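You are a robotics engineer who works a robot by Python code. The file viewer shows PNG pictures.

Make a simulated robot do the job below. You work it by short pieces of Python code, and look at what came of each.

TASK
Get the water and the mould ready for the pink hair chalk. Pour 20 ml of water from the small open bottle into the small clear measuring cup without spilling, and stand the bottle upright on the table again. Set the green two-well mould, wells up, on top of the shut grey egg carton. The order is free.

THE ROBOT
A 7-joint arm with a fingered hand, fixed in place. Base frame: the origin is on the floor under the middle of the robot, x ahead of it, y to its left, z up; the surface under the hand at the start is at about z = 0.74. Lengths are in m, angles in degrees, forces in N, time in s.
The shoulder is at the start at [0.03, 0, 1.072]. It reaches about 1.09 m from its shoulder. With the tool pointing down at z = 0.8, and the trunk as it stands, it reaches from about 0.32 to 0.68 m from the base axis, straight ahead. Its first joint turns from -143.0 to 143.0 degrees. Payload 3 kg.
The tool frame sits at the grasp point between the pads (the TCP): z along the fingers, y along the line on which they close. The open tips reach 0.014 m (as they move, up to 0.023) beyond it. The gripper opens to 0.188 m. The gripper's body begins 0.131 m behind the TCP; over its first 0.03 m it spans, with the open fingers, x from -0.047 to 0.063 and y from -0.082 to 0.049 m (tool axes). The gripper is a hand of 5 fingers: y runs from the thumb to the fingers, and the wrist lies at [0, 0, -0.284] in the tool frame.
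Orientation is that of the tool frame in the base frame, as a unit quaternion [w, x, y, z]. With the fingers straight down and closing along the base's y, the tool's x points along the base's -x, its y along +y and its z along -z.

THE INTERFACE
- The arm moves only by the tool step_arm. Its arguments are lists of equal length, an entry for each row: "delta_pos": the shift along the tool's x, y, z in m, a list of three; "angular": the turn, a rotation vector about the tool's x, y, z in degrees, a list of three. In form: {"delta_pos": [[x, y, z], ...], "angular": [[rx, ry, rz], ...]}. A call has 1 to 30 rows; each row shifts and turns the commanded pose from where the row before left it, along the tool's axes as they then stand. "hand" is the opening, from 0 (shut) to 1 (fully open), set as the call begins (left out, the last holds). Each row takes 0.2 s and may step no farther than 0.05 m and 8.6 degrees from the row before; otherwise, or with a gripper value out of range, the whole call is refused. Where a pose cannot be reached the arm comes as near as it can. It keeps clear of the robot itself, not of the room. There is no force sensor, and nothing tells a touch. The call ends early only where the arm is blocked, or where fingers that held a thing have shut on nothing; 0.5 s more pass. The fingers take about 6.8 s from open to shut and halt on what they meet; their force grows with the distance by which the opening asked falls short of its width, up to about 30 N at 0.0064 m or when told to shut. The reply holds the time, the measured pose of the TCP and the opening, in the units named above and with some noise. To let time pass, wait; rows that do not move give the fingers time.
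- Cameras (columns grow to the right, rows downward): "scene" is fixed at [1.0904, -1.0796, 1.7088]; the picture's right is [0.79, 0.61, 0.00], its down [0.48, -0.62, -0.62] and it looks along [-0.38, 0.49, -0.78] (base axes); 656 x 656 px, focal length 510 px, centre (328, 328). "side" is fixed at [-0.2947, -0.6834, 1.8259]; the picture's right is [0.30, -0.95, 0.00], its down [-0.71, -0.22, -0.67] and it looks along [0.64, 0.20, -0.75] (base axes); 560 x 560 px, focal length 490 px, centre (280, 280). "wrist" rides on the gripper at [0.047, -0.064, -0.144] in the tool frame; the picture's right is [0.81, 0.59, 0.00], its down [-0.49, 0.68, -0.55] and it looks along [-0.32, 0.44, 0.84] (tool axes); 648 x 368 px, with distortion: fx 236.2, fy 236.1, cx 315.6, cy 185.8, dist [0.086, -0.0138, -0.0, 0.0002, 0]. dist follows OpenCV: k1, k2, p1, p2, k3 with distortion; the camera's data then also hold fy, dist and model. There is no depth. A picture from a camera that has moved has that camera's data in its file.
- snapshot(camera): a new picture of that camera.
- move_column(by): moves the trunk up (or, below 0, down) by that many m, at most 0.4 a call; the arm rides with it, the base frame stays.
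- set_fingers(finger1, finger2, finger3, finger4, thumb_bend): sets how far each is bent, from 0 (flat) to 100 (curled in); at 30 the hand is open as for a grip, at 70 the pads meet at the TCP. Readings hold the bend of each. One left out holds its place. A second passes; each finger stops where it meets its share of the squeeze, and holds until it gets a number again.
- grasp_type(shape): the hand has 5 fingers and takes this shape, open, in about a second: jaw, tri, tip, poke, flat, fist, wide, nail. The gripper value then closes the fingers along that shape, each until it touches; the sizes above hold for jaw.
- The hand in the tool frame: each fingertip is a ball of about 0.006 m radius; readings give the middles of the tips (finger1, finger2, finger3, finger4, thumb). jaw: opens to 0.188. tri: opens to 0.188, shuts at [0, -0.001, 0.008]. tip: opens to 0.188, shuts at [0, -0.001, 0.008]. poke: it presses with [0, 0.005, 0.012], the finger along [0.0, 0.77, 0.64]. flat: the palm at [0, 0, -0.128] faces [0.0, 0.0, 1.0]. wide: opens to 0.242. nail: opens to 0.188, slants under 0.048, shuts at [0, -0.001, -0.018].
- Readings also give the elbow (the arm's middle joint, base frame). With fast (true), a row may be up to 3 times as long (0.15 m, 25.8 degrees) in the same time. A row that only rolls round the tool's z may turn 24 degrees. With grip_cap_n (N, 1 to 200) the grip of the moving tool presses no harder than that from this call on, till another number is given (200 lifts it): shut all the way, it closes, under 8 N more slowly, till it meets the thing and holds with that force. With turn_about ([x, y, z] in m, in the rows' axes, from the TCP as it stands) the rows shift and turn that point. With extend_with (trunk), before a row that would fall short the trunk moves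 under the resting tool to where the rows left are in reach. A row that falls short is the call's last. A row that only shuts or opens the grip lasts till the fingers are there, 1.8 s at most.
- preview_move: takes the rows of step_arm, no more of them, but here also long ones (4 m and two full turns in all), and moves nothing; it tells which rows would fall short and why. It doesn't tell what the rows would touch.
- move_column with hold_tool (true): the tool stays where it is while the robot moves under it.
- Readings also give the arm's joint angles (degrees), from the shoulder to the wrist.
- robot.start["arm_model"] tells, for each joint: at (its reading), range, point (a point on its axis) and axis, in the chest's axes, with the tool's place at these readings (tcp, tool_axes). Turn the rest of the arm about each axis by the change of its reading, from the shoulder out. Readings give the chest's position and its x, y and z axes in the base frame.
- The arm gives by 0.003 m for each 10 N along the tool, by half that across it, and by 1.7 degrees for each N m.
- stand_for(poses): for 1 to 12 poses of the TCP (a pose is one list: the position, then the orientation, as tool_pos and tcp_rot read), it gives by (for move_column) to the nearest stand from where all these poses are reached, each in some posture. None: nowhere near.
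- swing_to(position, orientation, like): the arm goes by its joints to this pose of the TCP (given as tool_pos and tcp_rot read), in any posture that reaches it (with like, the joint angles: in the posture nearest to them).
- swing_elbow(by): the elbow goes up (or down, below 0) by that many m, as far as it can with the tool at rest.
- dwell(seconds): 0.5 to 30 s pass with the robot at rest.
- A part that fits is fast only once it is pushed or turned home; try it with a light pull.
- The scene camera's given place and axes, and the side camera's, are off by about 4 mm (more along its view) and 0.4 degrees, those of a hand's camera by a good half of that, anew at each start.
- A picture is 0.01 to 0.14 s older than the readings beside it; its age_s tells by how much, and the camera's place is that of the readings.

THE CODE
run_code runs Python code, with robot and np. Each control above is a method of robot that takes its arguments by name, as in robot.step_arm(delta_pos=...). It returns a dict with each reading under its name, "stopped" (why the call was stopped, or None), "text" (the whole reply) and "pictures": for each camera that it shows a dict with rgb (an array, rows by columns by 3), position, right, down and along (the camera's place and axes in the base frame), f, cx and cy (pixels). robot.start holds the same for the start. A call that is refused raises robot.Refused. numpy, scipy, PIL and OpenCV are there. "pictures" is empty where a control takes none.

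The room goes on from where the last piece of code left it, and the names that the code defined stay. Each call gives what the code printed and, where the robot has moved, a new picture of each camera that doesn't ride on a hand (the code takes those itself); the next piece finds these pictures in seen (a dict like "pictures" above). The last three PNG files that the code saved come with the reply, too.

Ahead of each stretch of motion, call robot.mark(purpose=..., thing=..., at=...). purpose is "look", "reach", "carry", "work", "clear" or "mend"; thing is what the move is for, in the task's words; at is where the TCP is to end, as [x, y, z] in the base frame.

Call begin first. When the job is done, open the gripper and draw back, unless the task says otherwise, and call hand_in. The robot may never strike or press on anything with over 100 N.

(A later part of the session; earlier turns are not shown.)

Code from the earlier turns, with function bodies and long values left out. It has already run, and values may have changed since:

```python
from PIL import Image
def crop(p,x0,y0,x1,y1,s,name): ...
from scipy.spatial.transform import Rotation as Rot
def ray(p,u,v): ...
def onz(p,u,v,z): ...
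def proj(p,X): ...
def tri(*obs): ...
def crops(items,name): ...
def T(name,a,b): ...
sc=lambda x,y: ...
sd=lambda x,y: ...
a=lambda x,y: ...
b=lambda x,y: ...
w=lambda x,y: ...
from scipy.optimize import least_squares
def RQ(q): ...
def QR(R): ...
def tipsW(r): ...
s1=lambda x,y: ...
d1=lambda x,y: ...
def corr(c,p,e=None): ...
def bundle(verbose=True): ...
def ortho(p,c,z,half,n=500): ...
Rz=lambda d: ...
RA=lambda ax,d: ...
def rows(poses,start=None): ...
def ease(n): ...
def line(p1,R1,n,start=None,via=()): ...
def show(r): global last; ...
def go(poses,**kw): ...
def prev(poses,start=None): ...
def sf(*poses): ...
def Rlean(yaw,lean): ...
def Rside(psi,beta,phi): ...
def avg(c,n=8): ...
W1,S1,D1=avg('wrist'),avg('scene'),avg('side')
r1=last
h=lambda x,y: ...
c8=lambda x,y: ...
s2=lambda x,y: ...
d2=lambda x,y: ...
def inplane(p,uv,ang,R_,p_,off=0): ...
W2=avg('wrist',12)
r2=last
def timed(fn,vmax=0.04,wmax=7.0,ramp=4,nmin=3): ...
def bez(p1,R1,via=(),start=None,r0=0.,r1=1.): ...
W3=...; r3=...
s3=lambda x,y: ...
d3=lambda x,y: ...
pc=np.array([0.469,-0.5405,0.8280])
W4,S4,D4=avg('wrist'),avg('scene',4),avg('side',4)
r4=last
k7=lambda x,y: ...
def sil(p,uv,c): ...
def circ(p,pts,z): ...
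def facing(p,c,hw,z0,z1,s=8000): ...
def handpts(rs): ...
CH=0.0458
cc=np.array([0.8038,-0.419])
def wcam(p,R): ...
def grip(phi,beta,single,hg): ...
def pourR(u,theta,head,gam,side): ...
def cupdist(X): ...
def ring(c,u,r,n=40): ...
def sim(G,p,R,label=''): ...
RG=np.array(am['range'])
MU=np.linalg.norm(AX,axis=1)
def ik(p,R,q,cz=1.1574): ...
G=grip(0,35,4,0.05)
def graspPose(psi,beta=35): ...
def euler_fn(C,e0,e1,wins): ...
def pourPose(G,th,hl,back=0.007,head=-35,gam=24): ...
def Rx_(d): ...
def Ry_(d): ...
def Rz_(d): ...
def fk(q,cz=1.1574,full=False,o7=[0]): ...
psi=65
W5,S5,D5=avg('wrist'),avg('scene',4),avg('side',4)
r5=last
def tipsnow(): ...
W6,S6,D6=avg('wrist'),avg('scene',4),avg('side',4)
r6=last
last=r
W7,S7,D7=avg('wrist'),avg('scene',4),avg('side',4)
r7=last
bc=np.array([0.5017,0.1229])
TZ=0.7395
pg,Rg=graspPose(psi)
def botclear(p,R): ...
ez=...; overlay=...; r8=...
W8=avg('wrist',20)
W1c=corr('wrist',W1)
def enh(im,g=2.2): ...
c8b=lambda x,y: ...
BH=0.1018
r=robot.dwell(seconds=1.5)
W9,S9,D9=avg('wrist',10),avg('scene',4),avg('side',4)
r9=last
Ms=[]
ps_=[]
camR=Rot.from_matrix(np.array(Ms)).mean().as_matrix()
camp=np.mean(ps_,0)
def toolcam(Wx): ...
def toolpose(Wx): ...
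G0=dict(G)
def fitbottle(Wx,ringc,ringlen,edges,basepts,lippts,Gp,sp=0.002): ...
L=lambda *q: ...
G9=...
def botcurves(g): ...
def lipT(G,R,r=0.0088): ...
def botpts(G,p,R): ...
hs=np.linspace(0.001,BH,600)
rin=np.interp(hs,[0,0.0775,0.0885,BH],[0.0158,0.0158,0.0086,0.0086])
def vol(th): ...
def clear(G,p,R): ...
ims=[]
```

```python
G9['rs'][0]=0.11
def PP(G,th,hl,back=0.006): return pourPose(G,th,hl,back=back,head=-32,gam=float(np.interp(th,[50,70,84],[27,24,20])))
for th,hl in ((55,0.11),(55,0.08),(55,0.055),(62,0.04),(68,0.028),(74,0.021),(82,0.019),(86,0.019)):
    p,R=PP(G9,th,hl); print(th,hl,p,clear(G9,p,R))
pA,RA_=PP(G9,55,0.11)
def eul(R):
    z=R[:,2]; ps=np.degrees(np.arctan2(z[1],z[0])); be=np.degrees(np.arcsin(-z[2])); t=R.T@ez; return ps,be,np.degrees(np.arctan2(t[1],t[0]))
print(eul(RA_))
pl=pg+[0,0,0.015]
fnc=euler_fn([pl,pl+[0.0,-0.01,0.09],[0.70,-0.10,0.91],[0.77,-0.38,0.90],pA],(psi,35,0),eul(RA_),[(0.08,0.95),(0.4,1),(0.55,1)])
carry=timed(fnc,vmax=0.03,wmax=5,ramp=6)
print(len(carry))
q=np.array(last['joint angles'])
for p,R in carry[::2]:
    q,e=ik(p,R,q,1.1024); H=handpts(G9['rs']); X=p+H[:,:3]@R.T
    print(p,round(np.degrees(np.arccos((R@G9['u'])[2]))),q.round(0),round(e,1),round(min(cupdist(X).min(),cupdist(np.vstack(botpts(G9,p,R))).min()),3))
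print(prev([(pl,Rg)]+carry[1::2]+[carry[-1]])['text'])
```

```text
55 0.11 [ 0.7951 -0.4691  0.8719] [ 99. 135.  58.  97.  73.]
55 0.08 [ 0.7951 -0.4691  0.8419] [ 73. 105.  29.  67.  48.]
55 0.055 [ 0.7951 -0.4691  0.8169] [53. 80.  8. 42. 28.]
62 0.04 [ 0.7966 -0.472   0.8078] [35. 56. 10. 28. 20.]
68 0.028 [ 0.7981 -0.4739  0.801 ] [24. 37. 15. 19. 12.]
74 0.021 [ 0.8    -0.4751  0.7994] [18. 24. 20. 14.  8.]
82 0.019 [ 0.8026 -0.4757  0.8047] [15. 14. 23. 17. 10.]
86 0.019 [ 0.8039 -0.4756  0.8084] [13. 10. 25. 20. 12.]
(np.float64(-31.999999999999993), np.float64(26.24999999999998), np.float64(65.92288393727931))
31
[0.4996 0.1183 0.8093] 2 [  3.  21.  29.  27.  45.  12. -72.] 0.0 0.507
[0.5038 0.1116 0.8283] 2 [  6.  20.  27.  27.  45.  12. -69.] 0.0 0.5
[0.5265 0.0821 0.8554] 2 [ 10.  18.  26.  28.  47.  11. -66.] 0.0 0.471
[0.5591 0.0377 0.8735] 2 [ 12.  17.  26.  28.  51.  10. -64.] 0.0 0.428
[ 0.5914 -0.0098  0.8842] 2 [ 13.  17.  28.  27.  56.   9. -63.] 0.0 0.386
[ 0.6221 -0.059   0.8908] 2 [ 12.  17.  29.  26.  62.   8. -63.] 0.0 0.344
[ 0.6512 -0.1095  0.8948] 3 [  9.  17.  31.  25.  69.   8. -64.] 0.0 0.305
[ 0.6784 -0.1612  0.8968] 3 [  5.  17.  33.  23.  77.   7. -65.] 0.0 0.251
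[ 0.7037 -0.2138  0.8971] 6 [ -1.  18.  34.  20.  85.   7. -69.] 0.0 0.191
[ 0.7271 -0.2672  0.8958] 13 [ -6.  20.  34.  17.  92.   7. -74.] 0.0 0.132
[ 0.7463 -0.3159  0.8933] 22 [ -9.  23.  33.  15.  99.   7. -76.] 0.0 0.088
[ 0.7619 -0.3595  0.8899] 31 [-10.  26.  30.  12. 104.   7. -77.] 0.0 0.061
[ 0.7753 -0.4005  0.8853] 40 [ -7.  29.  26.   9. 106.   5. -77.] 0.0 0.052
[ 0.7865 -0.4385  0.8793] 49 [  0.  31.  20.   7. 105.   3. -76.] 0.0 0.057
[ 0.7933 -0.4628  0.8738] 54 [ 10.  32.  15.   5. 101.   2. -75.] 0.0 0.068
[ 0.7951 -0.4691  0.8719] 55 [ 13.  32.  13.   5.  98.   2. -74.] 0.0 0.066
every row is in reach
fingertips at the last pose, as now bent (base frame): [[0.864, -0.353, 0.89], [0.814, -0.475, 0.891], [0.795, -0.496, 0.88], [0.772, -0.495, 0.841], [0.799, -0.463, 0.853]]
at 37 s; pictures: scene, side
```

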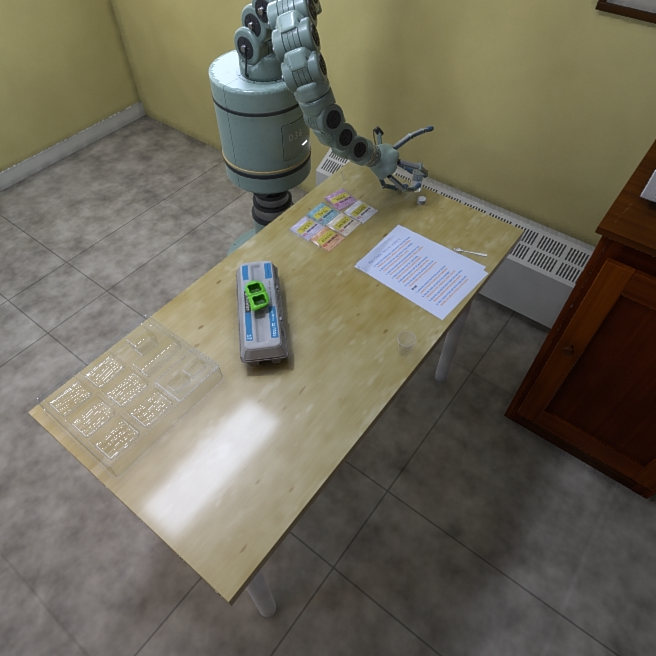

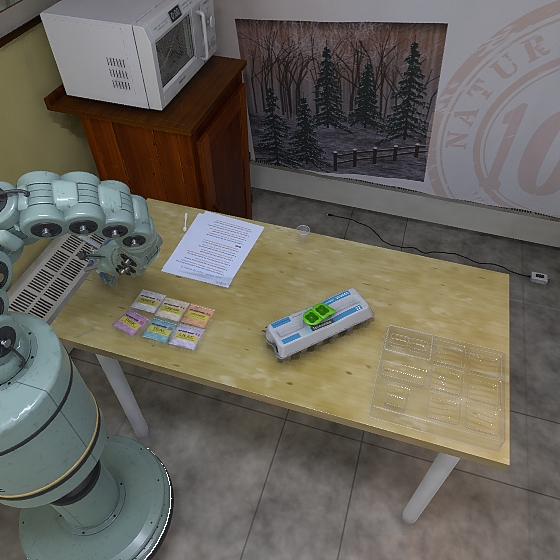

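```python
def jac(q,cz):
    p,R=fk(q,cz); J=np.zeros((6,7))
    for i in range(7):
        d=q.copy(); d[i]+=0.01; p2,R2=fk(d,cz); J[:3,i]=(p2-p)/np.radians(0.01); J[3:,i]=0.3*Rot.from_matrix(R2@R.T).as_rotvec()/np.radians(0.01)
    return p,R,J
def dls(path,q,cz,k=0.0,wt=np.ones(7)):
    q=np.array(q,float); out=[]
    for P_,R_ in path:
        for it in range(5):
            p,R,J=jac(q,cz); e=np.r_[P_-p,0.3*Rot.from_matrix(R_@R.T).as_rotvec()]; Jw=J/wt
            Ji=Jw.T@np.linalg.inv(Jw@Jw.T+1e-4*np.eye(6))
            dq=np.degrees(Ji@e)/wt+((np.eye(7)-Ji@Jw)@(-k*(q-RG.mean(1))*wt))/wt*(it<2)
            q=np.clip(q+dq,RG[:,0],RG[:,1])
        out.append((q.copy(),np.linalg.norm(e),np.linalg.svd(J)[1][-1]))
    return out
fnT=euler_fn([pc,pc+[-0.012,0.012,0.16],[0.50,-0.35,0.99],[0.4743,0.0622,0.9562]],(-29,79,180),(psi,35,0),[(0.12,1),(0.08,0.9),(0.15,1)]); pT=timed(fnT,vmax=0.04,wmax=7.8,ramp=4)
for k in (0,0.02,0.1):
    for wt in (np.ones(7),MU): print(k,wt[1],dls(pT,r4['joint angles'],1.1574,k,wt)[-1][0].round(1))
print(r5['joint angles'])
pourp=[PP(G9,t,np.interp(t,[55,62,68,74,82],[.055,.04,.028,.021,.019])) for t in range(55,87,3)]
for win in ((0.08,0.95),(0.05,0.75),(0.05,0.6)):
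  for mid in ([0.70,-0.10,0.91],[0.78,0.0,0.91]):
    fn_=euler_fn([pl,pl+[0.0,-0.01,0.09],mid,[0.77,-0.38,0.90],pA],(psi,35,0),eul(RA_),[win,(0.4,1),(0.55,1)]); c_=timed(fn_,vmax=0.03,wmax=5,ramp=6)
    for k in (0,0.02):
        o=dls(c_,last['joint angles'],1.1024,k); o2=dls(pourp,o[-1][0],1.0474,k); Q=np.array([a_[0] for a_ in o])
        print(win,mid,k,len(c_),o[-1][0].round(),o2[-1][0].round(),'err',round(max(a_[1] for a_ in o+o2),4),'sv',round(min(a_[2] for a_ in o),3),round(min(a_[2] for a_ in o2),3),'dq',np.abs(np.diff(Q,axis=0)).max(0).round())
```

```text
0 1.0 [ 22.1  15.8  20.   29.5  38.8  13.1 -60.1]
0 2.9999608080773323 [ 13.5  14.7  35.4  28.1  -1.8  12.1 -33.8]
0.02 1.0 [ 17.5  15.3  28.5  28.9  17.   12.  -46.3]
0.02 2.9999608080773323 [ 17.1  15.3  29.2  28.8  15.2  12.  -45.1]
0.1 1.0 [ 13.1  14.6  36.   28.1  -3.6  12.2 -32.6]
0.1 2.9999608080773323 [ 15.8  15.1  31.5  28.6   9.   11.9 -41. ]
[20.7, 15.7, 22.1, 29.3, 33.7, 12.7, -56.6]
(0.08, 0.95) [0.7, -0.1, 0.91] 0 31 [ 10.  33.  14.   4.  84.   3. -59.] [  2.  37.  20.  -2.  75.   4. -70.] err 0.12 sv 0.045 0.045 dq [5. 2. 3. 2. 5. 1. 3.]
(0.08, 0.95) [0.7, -0.1, 0.91] 0.02 31 [  5.  35.  18.   2.  62.   4. -33.] [-141.   37.   36.  -17.  164.  -39.  172.] err 1.365 sv 0.047 0.044 dq [5. 2. 3. 2. 6. 1. 5.]
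(0.08, 0.95) [0.78, 0.0, 0.91] 0 31 [ 10.  33.  14.   4.  83.   3. -58.] [  1.  37.  20.  -2.  75.   4. -69.] err 0.1241 sv 0.045 0.045 dq [5. 2. 3. 1. 5. 1. 2.]
(0.08, 0.95) [0.78, 0.0, 0.91] 0.02 31 [  5.  35.  18.   2.  60.   4. -31.] [-141.   37.   36.   37. -129.   39. -123.] err 1.3228 sv 0.047 0.024 dq [5. 2. 3. 2. 6. 1. 4.]
(0.05, 0.75) [0.7, -0.1, 0.91] 0 35 [ 23.  31.   5.   7. -24.  -2.  48.] [ 13.  35.  12.   3. -38.  -3.  31.] err 0.2543 sv 0.047 0.052 dq [ 5.  2.  3.  2. 18.  2. 25.]
(0.05, 0.75) [0.7, -0.1, 0.91] 0.02 35 [ 26.  31.   4.   7. -15.  -2.  39.] [ 19.  34.   8.   5. -21.  -4.  13.] err 0.2017 sv 0.048 0.054 dq [ 5.  2.  3.  2. 14.  2. 22.]
(0.05, 0.75) [0.78, 0.0, 0.91] 0 35 [ 24.  31.   5.   7. -22.  -2.  45.] [ 14.  35.  12.   4. -35.  -4.  28.] err 0.3017 sv 0.039 0.053 dq [ 8.  3.  3.  2. 27.  4. 29.]
(0.05, 0.75) [0.78, 0.0, 0.91] 0.02 35 [ 26.  31.   4.   7. -13.  -2.  37.] [ 19.  34.   8.   5. -20.  -4.  12.] err 0.2447 sv 0.041 0.055 dq [ 6.  2.  3.  2. 16.  2. 24.]
(0.05, 0.6) [0.7, -0.1, 0.91] 0 39 [ 23.  31.   6.   7. -24.  -2.  48.] [ 13.  35.  12.   3. -38.  -3.  31.] err 0.2151 sv 0.047 0.052 dq [ 5.  1.  3.  2. 13.  3. 20.]
(0.05, 0.6) [0.7, -0.1, 0.91] 0.02 39 [ 26.  31.   4.   7. -15.  -2.  39.] [ 19.  34.   8.   5. -21.  -4.  13.] err 0.1874 sv 0.048 0.054 dq [ 5.  1.  3.  2. 11.  3. 17.]
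(0.05, 0.6) [0.78, 0.0, 0.91] 0 39 [ 24.  31.   5.   7. -23.  -2.  46.] [ 14.  35.  12.   4. -36.  -3.  30.] err 0.2279 sv 0.037 0.053 dq [ 6.  1.  3.  2. 17.  3. 24.]
(0.05, 0.6) [0.78, 0.0, 0.91] 0.02 39 [ 26.  31.   4.   7. -14.  -2.  38.] [ 19.  34.   8.   5. -20.  -4.  12.] err 0.2005 sv 0.04 0.054 dq [ 6.  1.  3.  2. 13.  3. 21.]
at 37 s; pictures: none, as the robot has not moved
```

```python
def ik2(p,R,q,cz):
    lo,hi=RG[:,0]+.3,RG[:,1]-.3; q=np.clip(q,lo+.01,hi-.01)
    def f(x):
        a_,b_=fk(x,cz); return np.r_[(a_-p)*1000,Rot.from_matrix(b_@R.T).as_rotvec()*300,(x-q)*0.1,(x-RG.mean(1))/(RG[:,1]-RG[:,0])*1.0]
    s=least_squares(f,q,bounds=(lo,hi)); return s.x,np.linalg.norm(s.fun[:6])
def track(path,q,cz):
    q=np.array(q,float); Q=[q];E=[]
    for p,R in path: q,e=ik2(p,R,q,cz); Q.append(q);E.append(e)
    return np.array(Q),np.array(E)
print(track(pT,r4['joint angles'],1.1574)[0][-1].round(1),r5['joint angles'])
for win,wb in (((0.08,0.95),(0.4,1)),((0.05,0.8),(0.4,1)),((0.03,0.7),(0.4,1)),((0.03,0.7),(0.6,1)),((0.03,0.6),(0.6,1)),((0.03,0.75),(0.1,0.6))):
    fn_=euler_fn([pl,pl+[0.0,-0.01,0.09],[0.70,-0.10,0.91],[0.77,-0.38,0.90],pA],(psi,35,0),eul(RA_),[win,wb,(0.55,1)]); c_=timed(fn_,vmax=0.03,wmax=5,ramp=6)
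    Q,E=track(c_,last['joint angles'],1.1024); Q2,E2=track(pourp,Q[-1],1.0474)
    print(win,wb,len(c_),Q[-1].round(),Q2[-1].round(),'err',E.max().round(1),E2.max().round(1),'dq',np.abs(np.diff(Q,axis=0)).max(0).round(),np.abs(np.diff(Q2,axis=0)).max(0).round(),Q.max(0).round())
```

```text
[ 22.8  15.9  18.6  29.6  42.1  13.4 -62. ] [20.7, 15.7, 22.1, 29.3, 33.7, 12.7, -56.6]
(0.08, 0.95) (0.4, 1) 31 [ 11.  33.  14.   5.  90.   2. -65.] [   9.   37.   15.    1.  113.    3. -115.] err 0.1 0.7 dq [5. 2. 3. 2. 7. 1. 3.] [ 1.  1.  1.  1. 10.  0. 13.] [ 12.  33.  36.  28.  96.  13. -56.]
(0.05, 0.8) (0.4, 1) 33 [  22.   31.    7.    7.  148.    2. -124.] [  12.   36.   13.    3.  133.    3. -139.] err 0.7 0.0 dq [10.  2.  6.  3. 17.  2. 14.] [2. 1. 1. 0. 2. 0. 2.] [ 22.  31.  36.  30. 164.  13. -69.]
(0.03, 0.7) (0.4, 1) 36 [  21.   31.    7.    7.  144.    2. -120.] [  11.   36.   14.    2.  130.    3. -134.] err 30.4 0.0 dq [ 7.  2. 12.  4. 25.  3. 19.] [2. 1. 1. 0. 2. 0. 2.] [ 21.  31.  36.  34. 164.  15. -71.]
(0.03, 0.7) (0.6, 1) 36 [  21.   31.    7.    7.  144.    2. -120.] [  11.   36.   14.    2.  130.    3. -135.] err 35.0 0.0 dq [ 7.  3. 10.  4. 25.  4. 19.] [2. 1. 1. 0. 2. 0. 2.] [ 21.  31.  36.  34. 164.  14. -71.]
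(0.03, 0.6) (0.6, 1) 39 [  21.   31.    7.    7.  144.    2. -120.] [  11.   36.   14.    2.  130.    3. -135.] err 61.5 0.0 dq [ 7.  2. 14.  5. 27.  5. 25.] [2. 1. 1. 0. 2. 0. 2.] [ 21.  31.  36.  36. 164.  19. -71.]
(0.03, 0.75) (0.1, 0.6) 35 [  21.   31.    7.    7.  143.    2. -120.] [  11.   36.   14.    2.  129.    3. -134.] err 7.2 0.0 dq [ 8.  2.  4.  3. 16.  2. 14.] [2. 1. 1. 0. 2. 0. 2.] [ 21.  31.  36.  33. 164.  15. -70.]
at 37 s; pictures: none, as the robot has not moved
```

```python
for gams,head in (((32,28,26),-28),((32,28,26),-24),((28,24,22),-26)):
  def PP(G,th,hl,back=0.006): return pourPose(G,th,hl,back=back,head=head,gam=float(np.interp(th,[50,70,84],gams)))
  pourp=[PP(G9,t,np.interp(t,[55,62,68,74,82],[.055,.04,.028,.021,.02])) for t in range(55,87,3)]
  pA,RA_=PP(G9,55,0.125)
  for win in ((0.08,1.0),(0.18,1.0)):
    fn_=euler_fn([pl,pl+[0.0,-0.01,0.09],[0.72,-0.06,0.92],[0.80,-0.38,0.91],pA],(psi,35,0),eul(RA_),[win,(0.5,1),(0.55,1)]); c_=timed(fn_,vmax=0.033,wmax=5.5,ramp=6)
    Q,E=track(c_,last['joint angles'],1.1024); Q2,E2=track(pourp,Q[-1],1.0324)
    print(gams,head,win,len(c_),Q[-1].round(),Q2[-1].round(),'err',E.max().round(1),E2.max().round(1),'dq',np.abs(np.diff(Q,axis=0)).max(0).round(),np.abs(np.diff(Q2,axis=0)).max(0).round(),Q.max(0).round())
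  print([clear(G9,*x) for x in pourp[::3]+pourp[-1:]])
```

```text
(32, 28, 26) -28 (0.08, 1.0) 29 [ 20.  31.   9.   4.  44.   4. -26.] [ 12.  37.  14.  -2.  47.   7. -57.] err 0.3 0.2 dq [5. 1. 4. 2. 6. 1. 5.] [3. 1. 2. 1. 2. 1. 5.] [ 20.  31.  30.  27.  70.  13. -26.]
(32, 28, 26) -28 (0.18, 1.0) 29 [ 20.  31.   9.   4.  44.   4. -26.] [ 12.  37.  14.  -2.  47.   7. -57.] err 0.3 0.2 dq [5. 1. 4. 2. 6. 2. 5.] [3. 1. 2. 1. 2. 1. 5.] [ 20.  31.  30.  27.  68.  15. -26.]
[array([49., 75., 13., 48., 28.]), array([29., 46., 14., 31., 18.]), array([18., 22., 21., 22.,  9.]), array([14., 10., 25., 27., 11.]), array([13.,  7., 26., 31., 12.])]
(32, 28, 26) -24 (0.08, 1.0) 29 [ 21.  32.  10.   3.  47.   7. -30.] [ 19.  37.  11.  -2.  51.   8. -64.] err 0.1 0.1 dq [5. 1. 3. 2. 5. 1. 3.] [2. 1. 1. 1. 1. 0. 5.] [ 21.  32.  30.  27.  68.  13. -30.]
(32, 28, 26) -24 (0.18, 1.0) 29 [ 21.  32.  10.   3.  47.   7. -30.] [ 19.  37.  11.  -2.  51.   8. -64.] err 0.1 0.1 dq [4. 1. 3. 2. 5. 2. 5.] [2. 1. 1. 1. 1. 0. 5.] [ 21.  32.  30.  27.  67.  15. -30.]
[array([49., 75., 13., 48., 28.]), array([29., 46., 14., 31., 17.]), array([18., 22., 21., 22.,  9.]), array([14., 10., 25., 27., 11.]), array([13.,  7., 26., 31., 12.])]
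(28, 24, 22) -26 (0.08, 1.0) 29 [ 12.  33.  15.   3.  66.   6. -44.] [ 12.  37.  15.  -0.  77.   6. -84.] err 0.1 0.2 dq [4. 2. 3. 2. 2. 1. 2.] [1. 1. 1. 1. 3. 0. 7.] [ 12.  33.  30.  27.  75.  13. -43.]
(28, 24, 22) -26 (0.18, 1.0) 29 [ 12.  33.  15.   3.  67.   6. -45.] [ 12.  37.  15.  -0.  77.   6. -84.] err 0.1 0.2 dq [4. 2. 3. 2. 2. 2. 5.] [1. 1. 1. 1. 3. 0. 7.] [ 12.  33.  30.  27.  75.  15. -37.]
[array([52., 79.,  9., 43., 28.]), array([31., 50., 12., 25., 17.]), array([18., 26., 19., 16.,  9.]), array([15., 14., 24., 21., 11.]), array([13., 10., 25., 24., 12.])]
at 37 s; pictures: none, as the robot has not moved
```

```python
gams,head=(32,28,26),-31
def PP(G,th,hl,back=0.006): return pourPose(G,th,hl,back=back,head=head,gam=float(np.interp(th,[50,70,84],gams)))
pourp=[PP(G9,t,np.interp(t,[55,62,68,74,82],[.055,.04,.028,.021,.02])) for t in range(55,87,3)]
pA,RA_=PP(G9,55,0.125)
fn_=euler_fn([pl,pl+[0.0,-0.01,0.09],[0.72,-0.06,0.92],[0.80,-0.38,0.91],pA],(psi,35,0),eul(RA_),[(0.1,1),(0.5,1),(0.55,1)]); carry=timed(fn_,vmax=0.033,wmax=5.5,ramp=6)
Q,E=track(carry,last['joint angles'],1.1024); Q2,E2=track(pourp,Q[-1],1.0324); print(len(carry),Q[-1].round(),Q2[-1].round(),E.max(),E2.max())
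robot.mark(purpose='carry',thing='small open bottle',at=[float(v) for v in pA])
r=robot.set_fingers(finger1=24); show(r)
go(line(pl,Rg,4))
W10=avg('wrist',8); r10=last
overlay(toolcam(W10),botcurves(G9),(240,100,400,220),8,'a.png')
```

```text
29 [ 18.  31.  10.   5.  36.   3. -16.] [ 34.  32.  -2.   5.  25.  -0. -41.] 0.7493293667843448 0.2831030300994528
t 38.2 stopped None pos [0.4996, 0.1179, 0.7936] err [-0.     -0.0005  0.0007] aerr [-0.09 -0.01  0.13] open 0.1007 
 bend [17.0, 61.0, 61.0, 53.0, 65.0] tips [[0.1137, -0.0368, -0.0022], [0.0151, 0.022, 0.0096], [-0.0152, 0.0207, 0.0092], [-0.044, -0.0136, 0.0078], [0.0008, -0.0191, 0.0071]] 
 q [0.7, 21.8, 29.9, 26.0, 44.9, 12.6, -72.7] trunk [-0.125, 0.365] elbow [0.3299, -0.1771, 1.1647]
t 39.3 stopped None pos [0.5002, 0.1173, 0.8071] err [ 0.0006 -0.0011 -0.0008] aerr [-0.09 -0.01  0.13] open 0.0984 
 bend [19.0, 62.0, 61.0, 53.0, 65.0] tips [[0.1113, -0.0358, 0.0001], [0.0155, 0.0199, 0.0084], [-0.0153, 0.022, 0.0094], [-0.044, -0.0136, 0.0078], [0.0002, -0.018, 0.0082]] 
 q [2.6, 21.0, 29.1, 26.6, 44.2, 12.1, -71.4] trunk [-0.125, 0.365] elbow [0.3229, -0.1784, 1.1707]
at 39 s; pictures: scene, side, a.png
```

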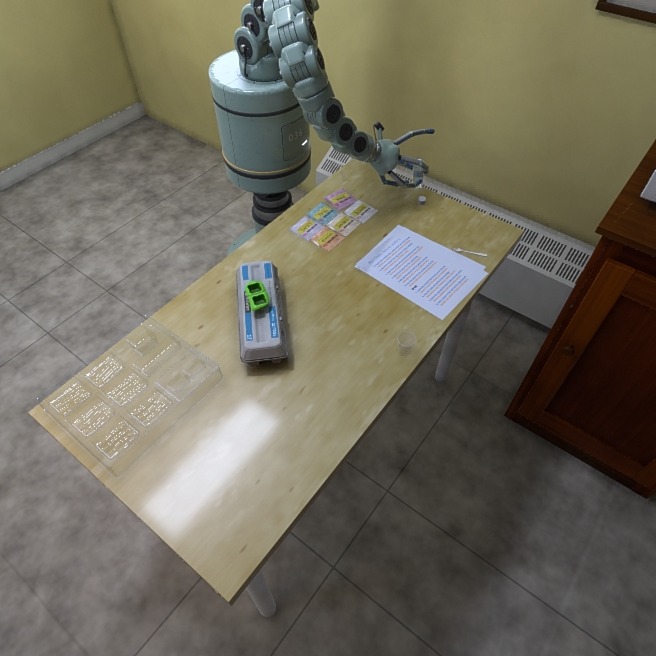

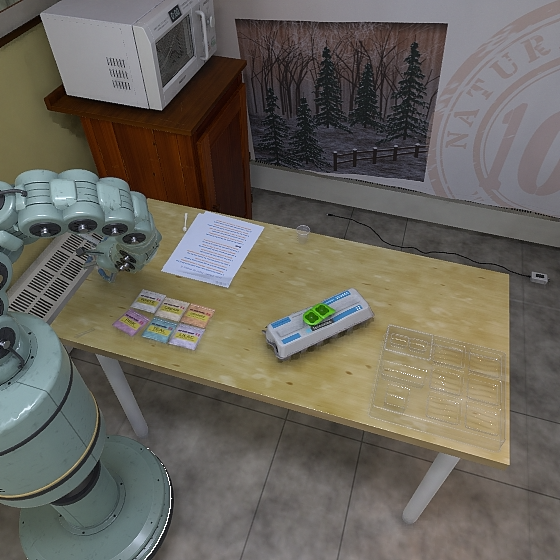

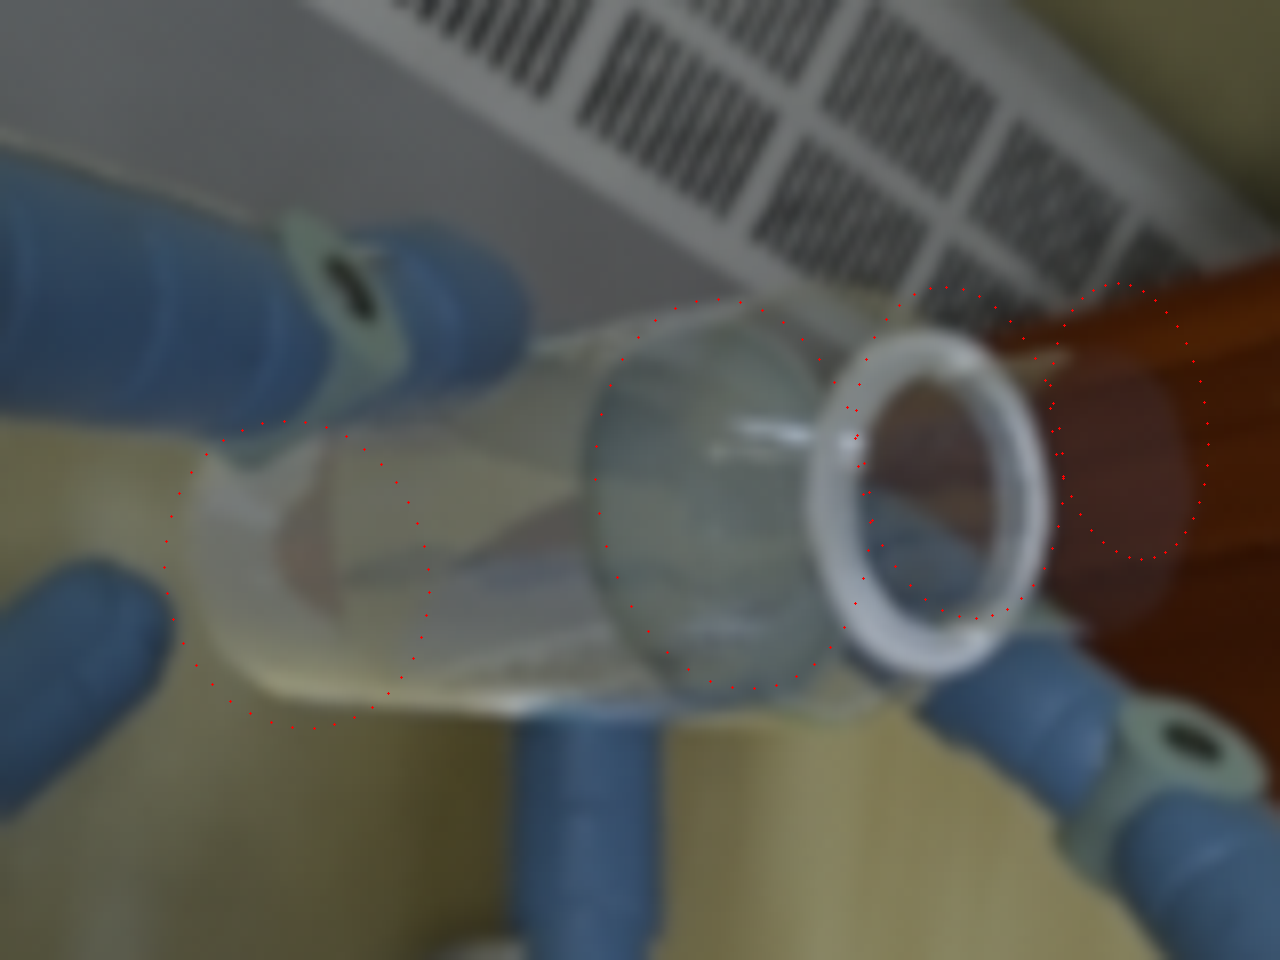

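```python
G10=fitbottle(W10,c8b(930,502),0,L((560,342),(730,298),(400,710),(830,732)),L((193,550),(215,465),(265,688)),L((1193,500),(1175,590),(1130,630),(1165,390)),G9)
r=robot.dwell(seconds=1.5); show(r)
W11=avg('wrist',8); r11=last
overlay(toolcam(W11),botcurves(G10),(240,100,400,220),8,'a.png')
overlay(toolcam(W10),botcurves(G10),(240,100,400,220),8,'b.png')
```

```text
shift [ 0.0002 -0.0002 -0.0025] tilt [-0.7442 -6.29  ] res [ 0.2  0.1 -0.2  1.2 -0.1  0.1 -0.2 -0.3  0.4 -0.1  1.1  0.6 -0.5  0.1 -0.1 -1.2 -0.2 -1.8]
t 40.8 stopped None pos [0.5, 0.1173, 0.8067] err [ 0.0004 -0.0011 -0.0012] aerr [-0.09 -0.01  0.13] open 0.0984 
 bend [19.0, 62.0, 61.0, 53.0, 65.0] tips [[0.1113, -0.0358, 0.0001], [0.0155, 0.0199, 0.0084], [-0.0153, 0.022, 0.0094], [-0.044, -0.0136, 0.0078], [0.0002, -0.018, 0.0082]] 
 q [2.6, 21.0, 29.1, 26.6, 44.2, 12.1, -71.4] trunk [-0.125, 0.365] elbow [0.3229, -0.1784, 1.1707]
at 41 s; pictures: scene, side, a.png, b.png
```

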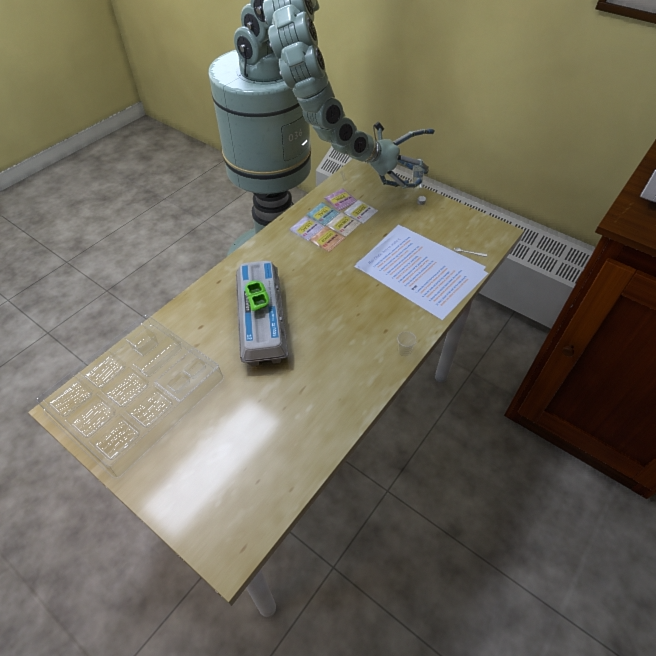

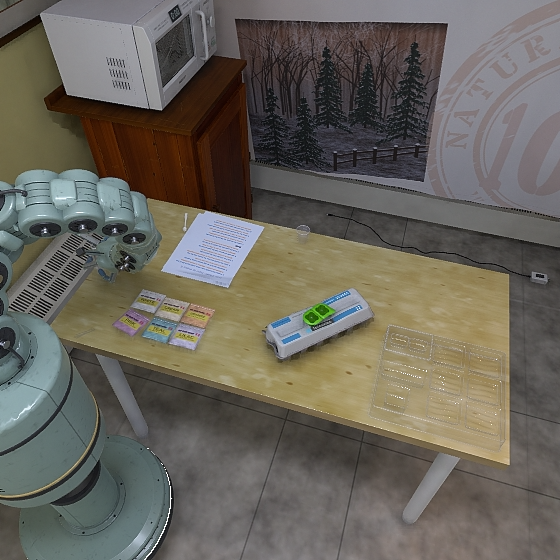

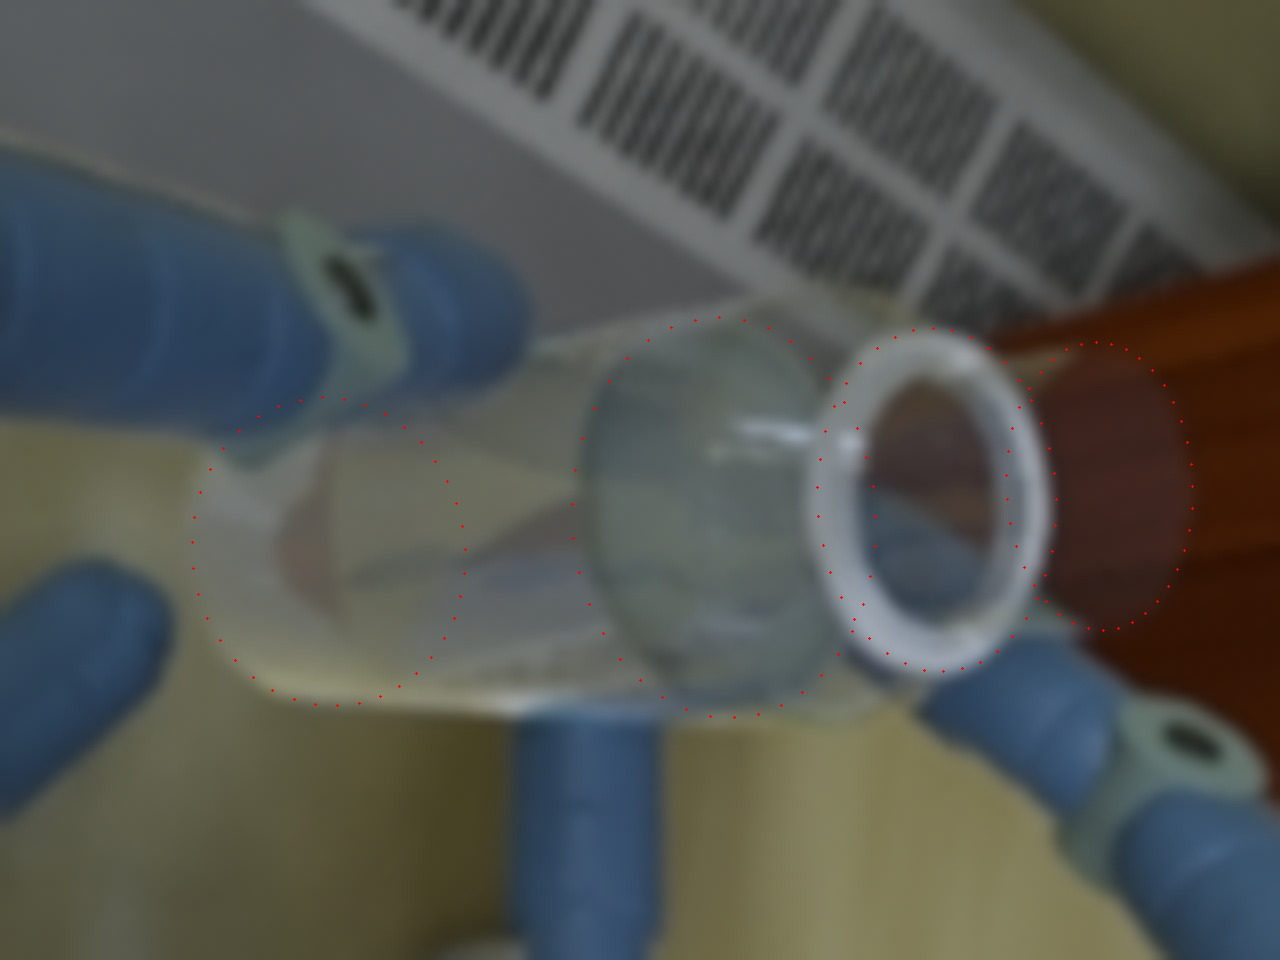

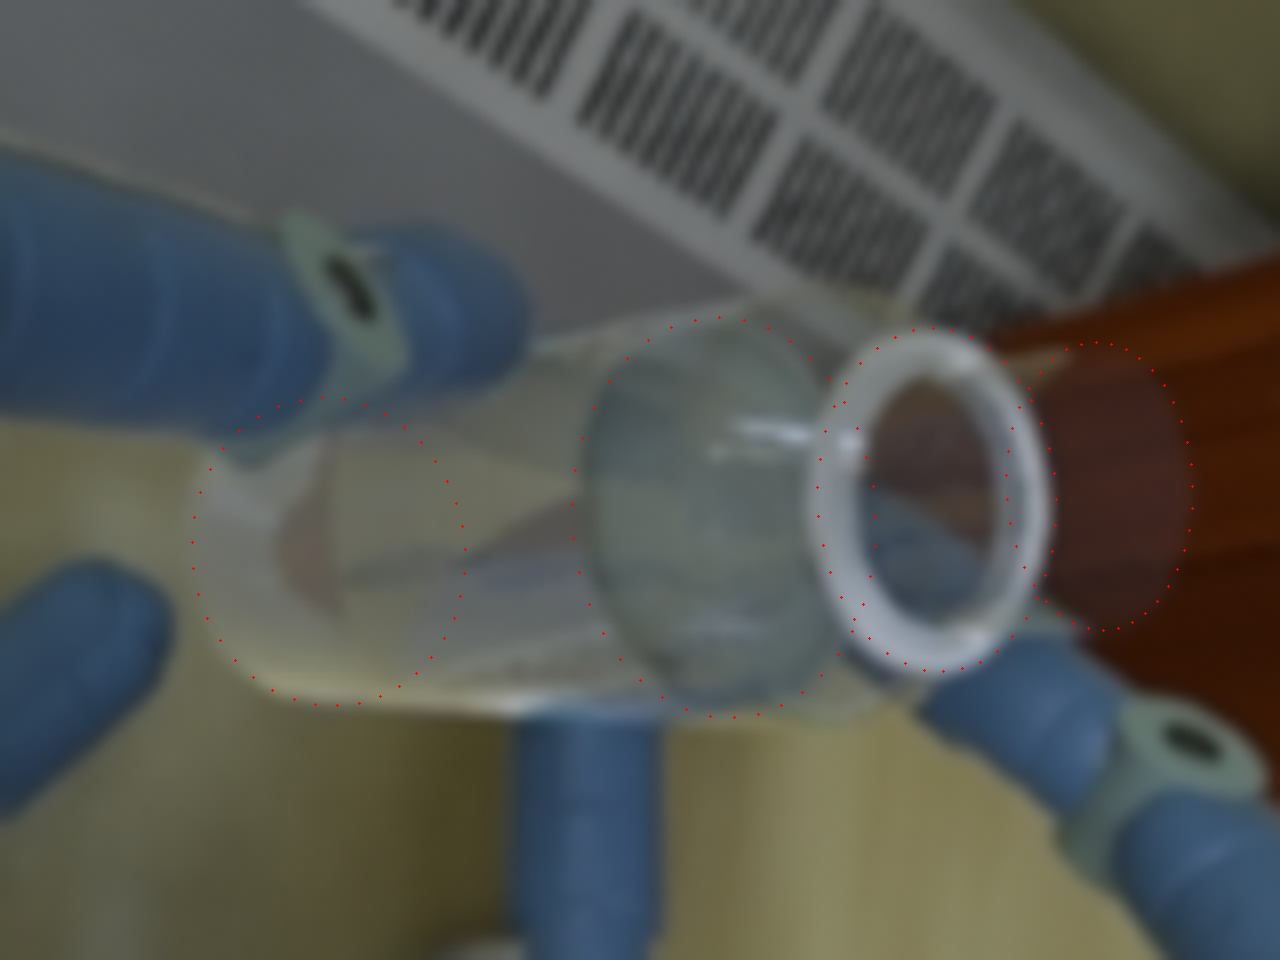

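```python
def tipd(G,r): 
    X=np.array(r['fingertips'])-G['base']; hh=X@G['u']; return np.linalg.norm(X-np.outer(hh,G['u']),axis=1),hh
print(tipd(G10,r11),tipd(G9,r9),G10)
G10['rs']=[0.117,0.0255,0.0267,0.046,0.018]
for r1_ in (0.117,0.10):
 for gam in (20,24,28):
    Gx=dict(G10); Gx['rs']=[r1_]+G10['rs'][1:]; o=[]
    for th,hl in ((72,0.023),(82,0.02),(86,0.02)):
        p,R=pourPose(Gx,th,hl,back=0.006,head=-31,gam=gam); o.append(clear(Gx,p,R))
    print(r1_,gam,*o,[(lambda z:(z[0].round(1),round(z[1],1)))(ik(p,R,np.array([30,30,0,5,20,5,0.]),cz)) for cz in (1.05,1.0)] if r1_>0.11 else '')
```

```text
(array([0.0831, 0.0221, 0.0201, 0.0312, 0.0212]), array([0.1319, 0.0563, 0.033 , 0.0128, 0.045 ])) (array([0.0797, 0.0224, 0.02  , 0.0291, 0.0223]), array([0.1612, 0.0587, 0.0343, 0.0116, 0.0479])) {'u': array([ 0.7342,  0.0071, -0.6789]), 'base': array([-0.0354,  0.0026,  0.0361]), 'rs': [0.136, 0.0267, 0.0267, 0.046, 0.019]}
0.117 20 [22. 29. 13. 10.  9.] [16. 10. 21. 17. 11.] [15.  4. 23. 22. 13.] [(array([ 32.7,  34.7,  -0.9,   3.6,   0.8,  -2.8, -15.3]), np.float64(0.0)), (array([ 33.1,  31.1,  -1.2,   6.7,   1.6,  -3.5, -15.8]), np.float64(0.0))]
0.117 24 [21. 23. 15. 16.  9.] [16.  5. 22. 23. 11.] [14. -1. 24. 29. 13.] [(array([ 32.1,  34.6,  -0.5,   2.3,   0.6,   0.2, -19.3]), np.float64(0.0)), (array([ 32.2,  31.1,  -0.6,   5.4,   0.4,  -0.4, -19. ]), np.float64(0.0))]
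0.117 28 [20. 18. 18. 22.  9.] [16.  0. 24. 31. 11.] [14. -5. 26. 37. 13.] [(array([ 31.3,  35.8,  -0.1,  -0.9,   0.7,   4.7, -24. ]), np.float64(0.1)), (array([ 32.1,  31.7,  -0.6,   3.1,  -0.7,   3.4, -22.5]), np.float64(0.0))]
0.1 20 [16. 30. 13. 10.  9.] [10. 15. 21. 17. 11.] [ 8. 10. 23. 22. 13.] 
0.1 24 [15. 25. 15. 16.  9.] [ 9. 10. 22. 23. 11.] [ 7.  6. 24. 29. 13.] 
0.1 28 [14. 20. 18. 22.  9.] [ 9.  6. 24. 31. 11.] [ 5.  2. 26. 37. 13.]
at 41 s; pictures: none, as the robot has not moved
```

```python
gams,head=(33,25,21.5),-31.5
pourp=[PP(G10,t,np.interp(t,[55,62,68,74,82],[.06,.042,.03,.023,.022])) for t in range(55,87,3)]
print([clear(G10,*x) for x in pourp])
pA,RA_=PP(G10,55,0.14); print(pA,eul(RA_))
fn_=euler_fn([pl,pl+[0.0,-0.01,0.09],[0.72,-0.06,0.92],[0.80,-0.38,0.92],pA],(psi,35,0),eul(RA_),[(0.1,1),(0.5,1),(0.55,1)]); carry=timed(fn_,vmax=0.033,wmax=5.5,ramp=6)
Q,E=track(carry,last['joint angles'],1.1024); Q2,E2=track(pourp,Q[-1],1.0224); print(len(carry),Q[-1].round(),E.max(),E2.max()); print(Q2.round(1))
print([round(np.degrees(np.arccos((R@G10['u'])[2]))) for p,R in carry])
t=prev(carry)['text'] if len(carry)<=30 else 'long'; print(t)
if t.startswith('every') and E2.max()<1.5:
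    robot.mark(purpose='carry',thing='small open bottle',at=[float(v) for v in pA])
    go(carry)
    W12,S12,D12=avg('wrist',8),avg('scene',4),avg('side',4); r12=last
    overlay(toolcam(W12),botcurves(G10),(240,100,400,220),8,'a.png')
    def cupcurves(c=None): 
        c=cc if c is None else c
        return [ring([*c,TZ],ez,.0155),ring([*c,TZ+CH],ez,.0215)]
    overlay(corr('wrist',W12),cupcurves(),(0,0,648,368),2,'b.png')
```

```text
[array([58., 79., 13., 52., 33.]), array([49., 68.,  9., 44., 28.]), array([41., 57.,  8., 36., 24.]), array([34., 47.,  9., 29., 19.]), array([28., 37., 12., 24., 15.]), array([24., 30., 14., 20., 13.]), array([21., 23., 16., 18., 11.]), array([19., 17., 18., 18., 11.]), array([17., 13., 20., 20., 12.]), array([16.,  9., 21., 22., 13.]), array([15.,  5., 23., 25., 14.])]
[ 0.8022 -0.4708  0.9011] (np.float64(-31.500000000000014), np.float64(30.999999999999993), np.float64(69.71339040735897))
29 [14. 32. 12.  2. 23.  6. -3.] 0.8318642075641989 0.21481075510666917
[[ 13.7  32.3  12.1   2.1  23.4   5.8  -2.8]
 [ 14.   32.3  11.9   2.2  23.2   5.7  -2.8]
 [ 16.6  32.1  10.1   3.1  26.2   4.3  -9.3]
 [ 22.8  31.6   5.9   4.4  27.2   2.3 -13.8]
 [ 27.7  31.6   2.5   5.   26.3   1.  -15.9]
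 [ 31.   31.9   0.3   5.1  24.8   0.1 -17.4]
 [ 33.3  32.1  -1.3   5.2  23.1  -0.7 -18.8]
 [ 34.1  32.3  -1.8   5.1  21.2  -1.1 -20.5]
 [ 34.6  32.4  -2.2   5.1  19.2  -1.5 -22.2]
 [ 35.   32.4  -2.5   5.2  17.3  -1.8 -23.9]
 [ 35.1  32.4  -2.7   5.3  15.5  -2.2 -25.7]
 [ 34.7  32.4  -2.4   5.4  13.5  -2.4 -27.7]]
[8, 8, 8, 8, 8, 8, 8, 8, 8, 8, 8, 8, 8, 8, 8, 10, 12, 16, 21, 25, 30, 35, 39, 44, 48, 52, 54, 55, 55]
every row is in reach
fingertips at the last pose, as now bent (base frame): [[0.865, -0.373, 0.906], [0.823, -0.475, 0.918], [0.804, -0.498, 0.91], [0.777, -0.498, 0.873], [0.804, -0.465, 0.883]]
t 47.1 stopped None pos [0.803, -0.4723, 0.9019] err [ 0.0008 -0.0015  0.0008] aerr [-0.11 -0.15 -0.1 ] open 0.0981 
 bend [19.0, 62.0, 61.0, 53.0, 65.0] tips [[0.1113, -0.0358, 0.0001], [0.0155, 0.0199, 0.0084], [-0.0153, 0.022, 0.0094], [-0.044, -0.0136, 0.0078], [0.0002, -0.018, 0.0082]] 
 q [14.1, 32.5, 11.8, 1.8, 22.5, 5.9, -1.7] trunk [-0.125, 0.365] elbow [0.4127, -0.2106, 1.1243]
at 48 s; pictures: scene, side, a.png, b.png
```

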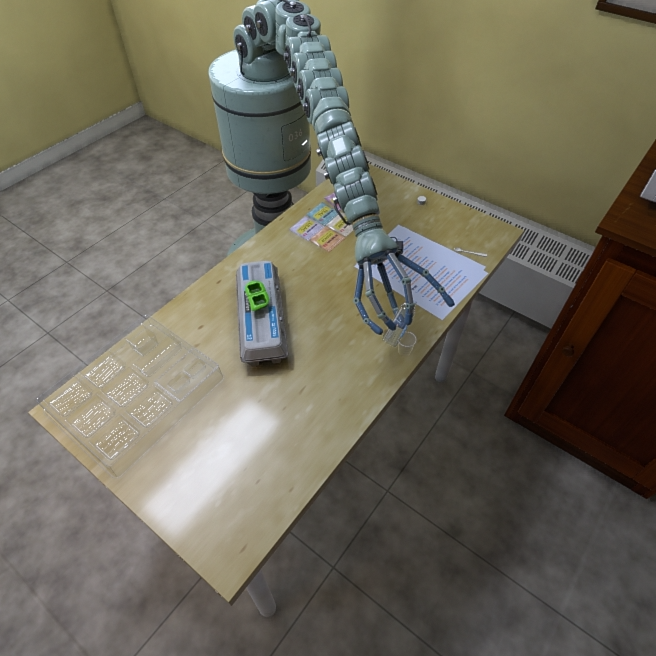

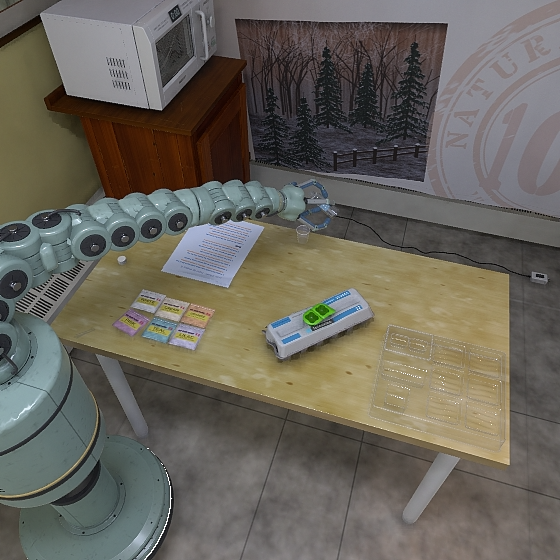

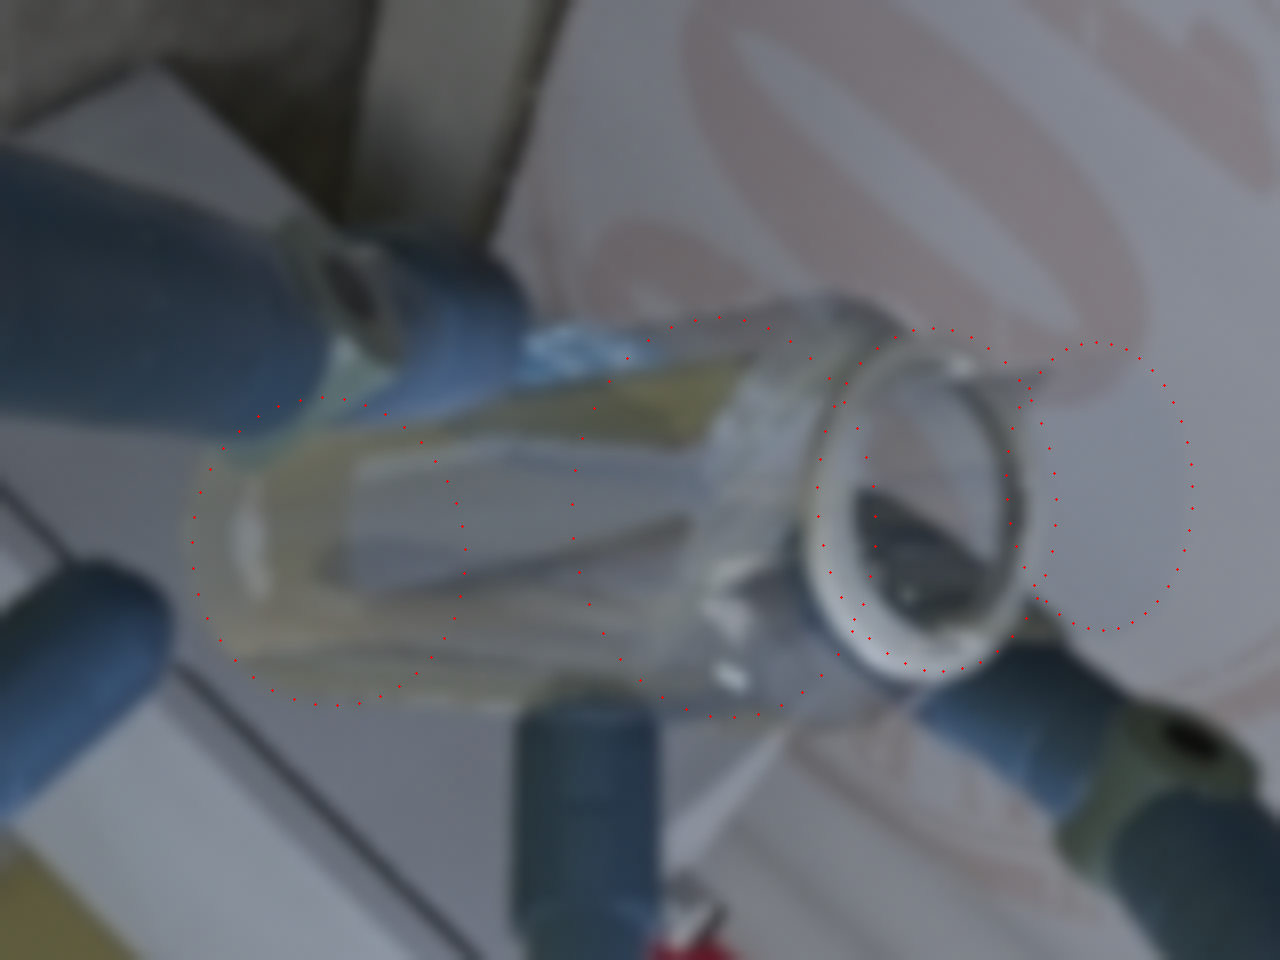

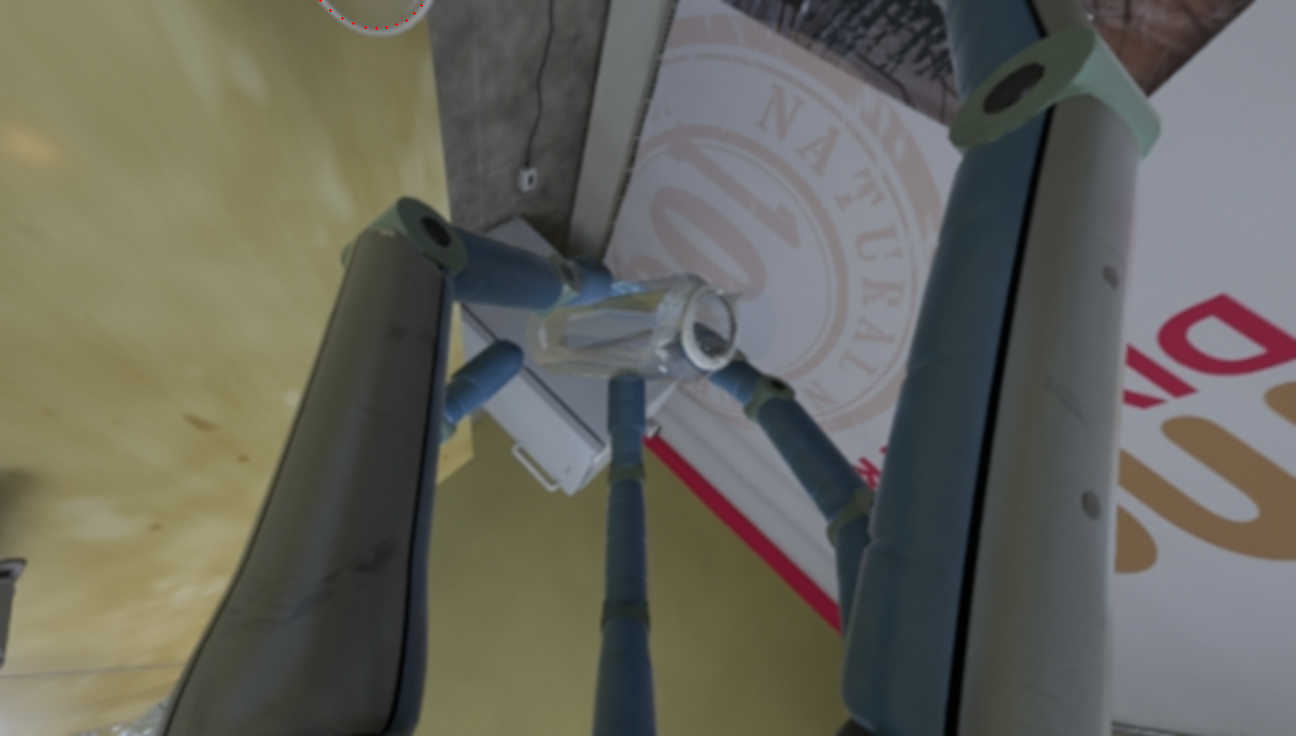

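```python
robot.mark(purpose='carry',thing='small open bottle',at=[float(v) for v in pA-[0,0,0.075]])
r=robot.move_column(by=-0.075); print(r['text']); last=r
W13,S13,D13=avg('wrist',12),avg('scene',6),avg('side',6); r13=last
overlay(toolcam(W13),botcurves(G10),(240,100,400,220),8,'a.png')
overlay(corr('wrist',W13),cupcurves(),(0,0,648,368),2,'b.png')
```

```text
time: 49.5
tool_pos: [0.8033, -0.4723, 0.8277]
tcp_rot: [0.382, 0.821, 0.285, 0.314]
opening: 0.0981
shape: fingers
bend: [19.0, 62.0, 61.0, 53.0, 65.0]
fingertips: [[0.1113, -0.0358, 0.0001], [0.0155, 0.0199, 0.0084], [-0.0153, 0.022, 0.0094], [-0.044, -0.0136, 0.0078], [0.0002, -0.018, 0.0082]]
joint angles: [14.1, 32.3, 11.8, 2.0, 22.5, 5.9, -1.9]
elbow: [0.4162, -0.2105, 1.0483]
trunk travel left (down, up): [-0.05, 0.44]
chest position: [-0.0003, 0.0001, 1.0246]
chest axes: [[1.0, 0.0, 0.0001], [0.0, 1.0, 0.0], [-0.0001, 0.0, 1.0]]
at 50 s; pictures: scene, side, a.png, b.png
```

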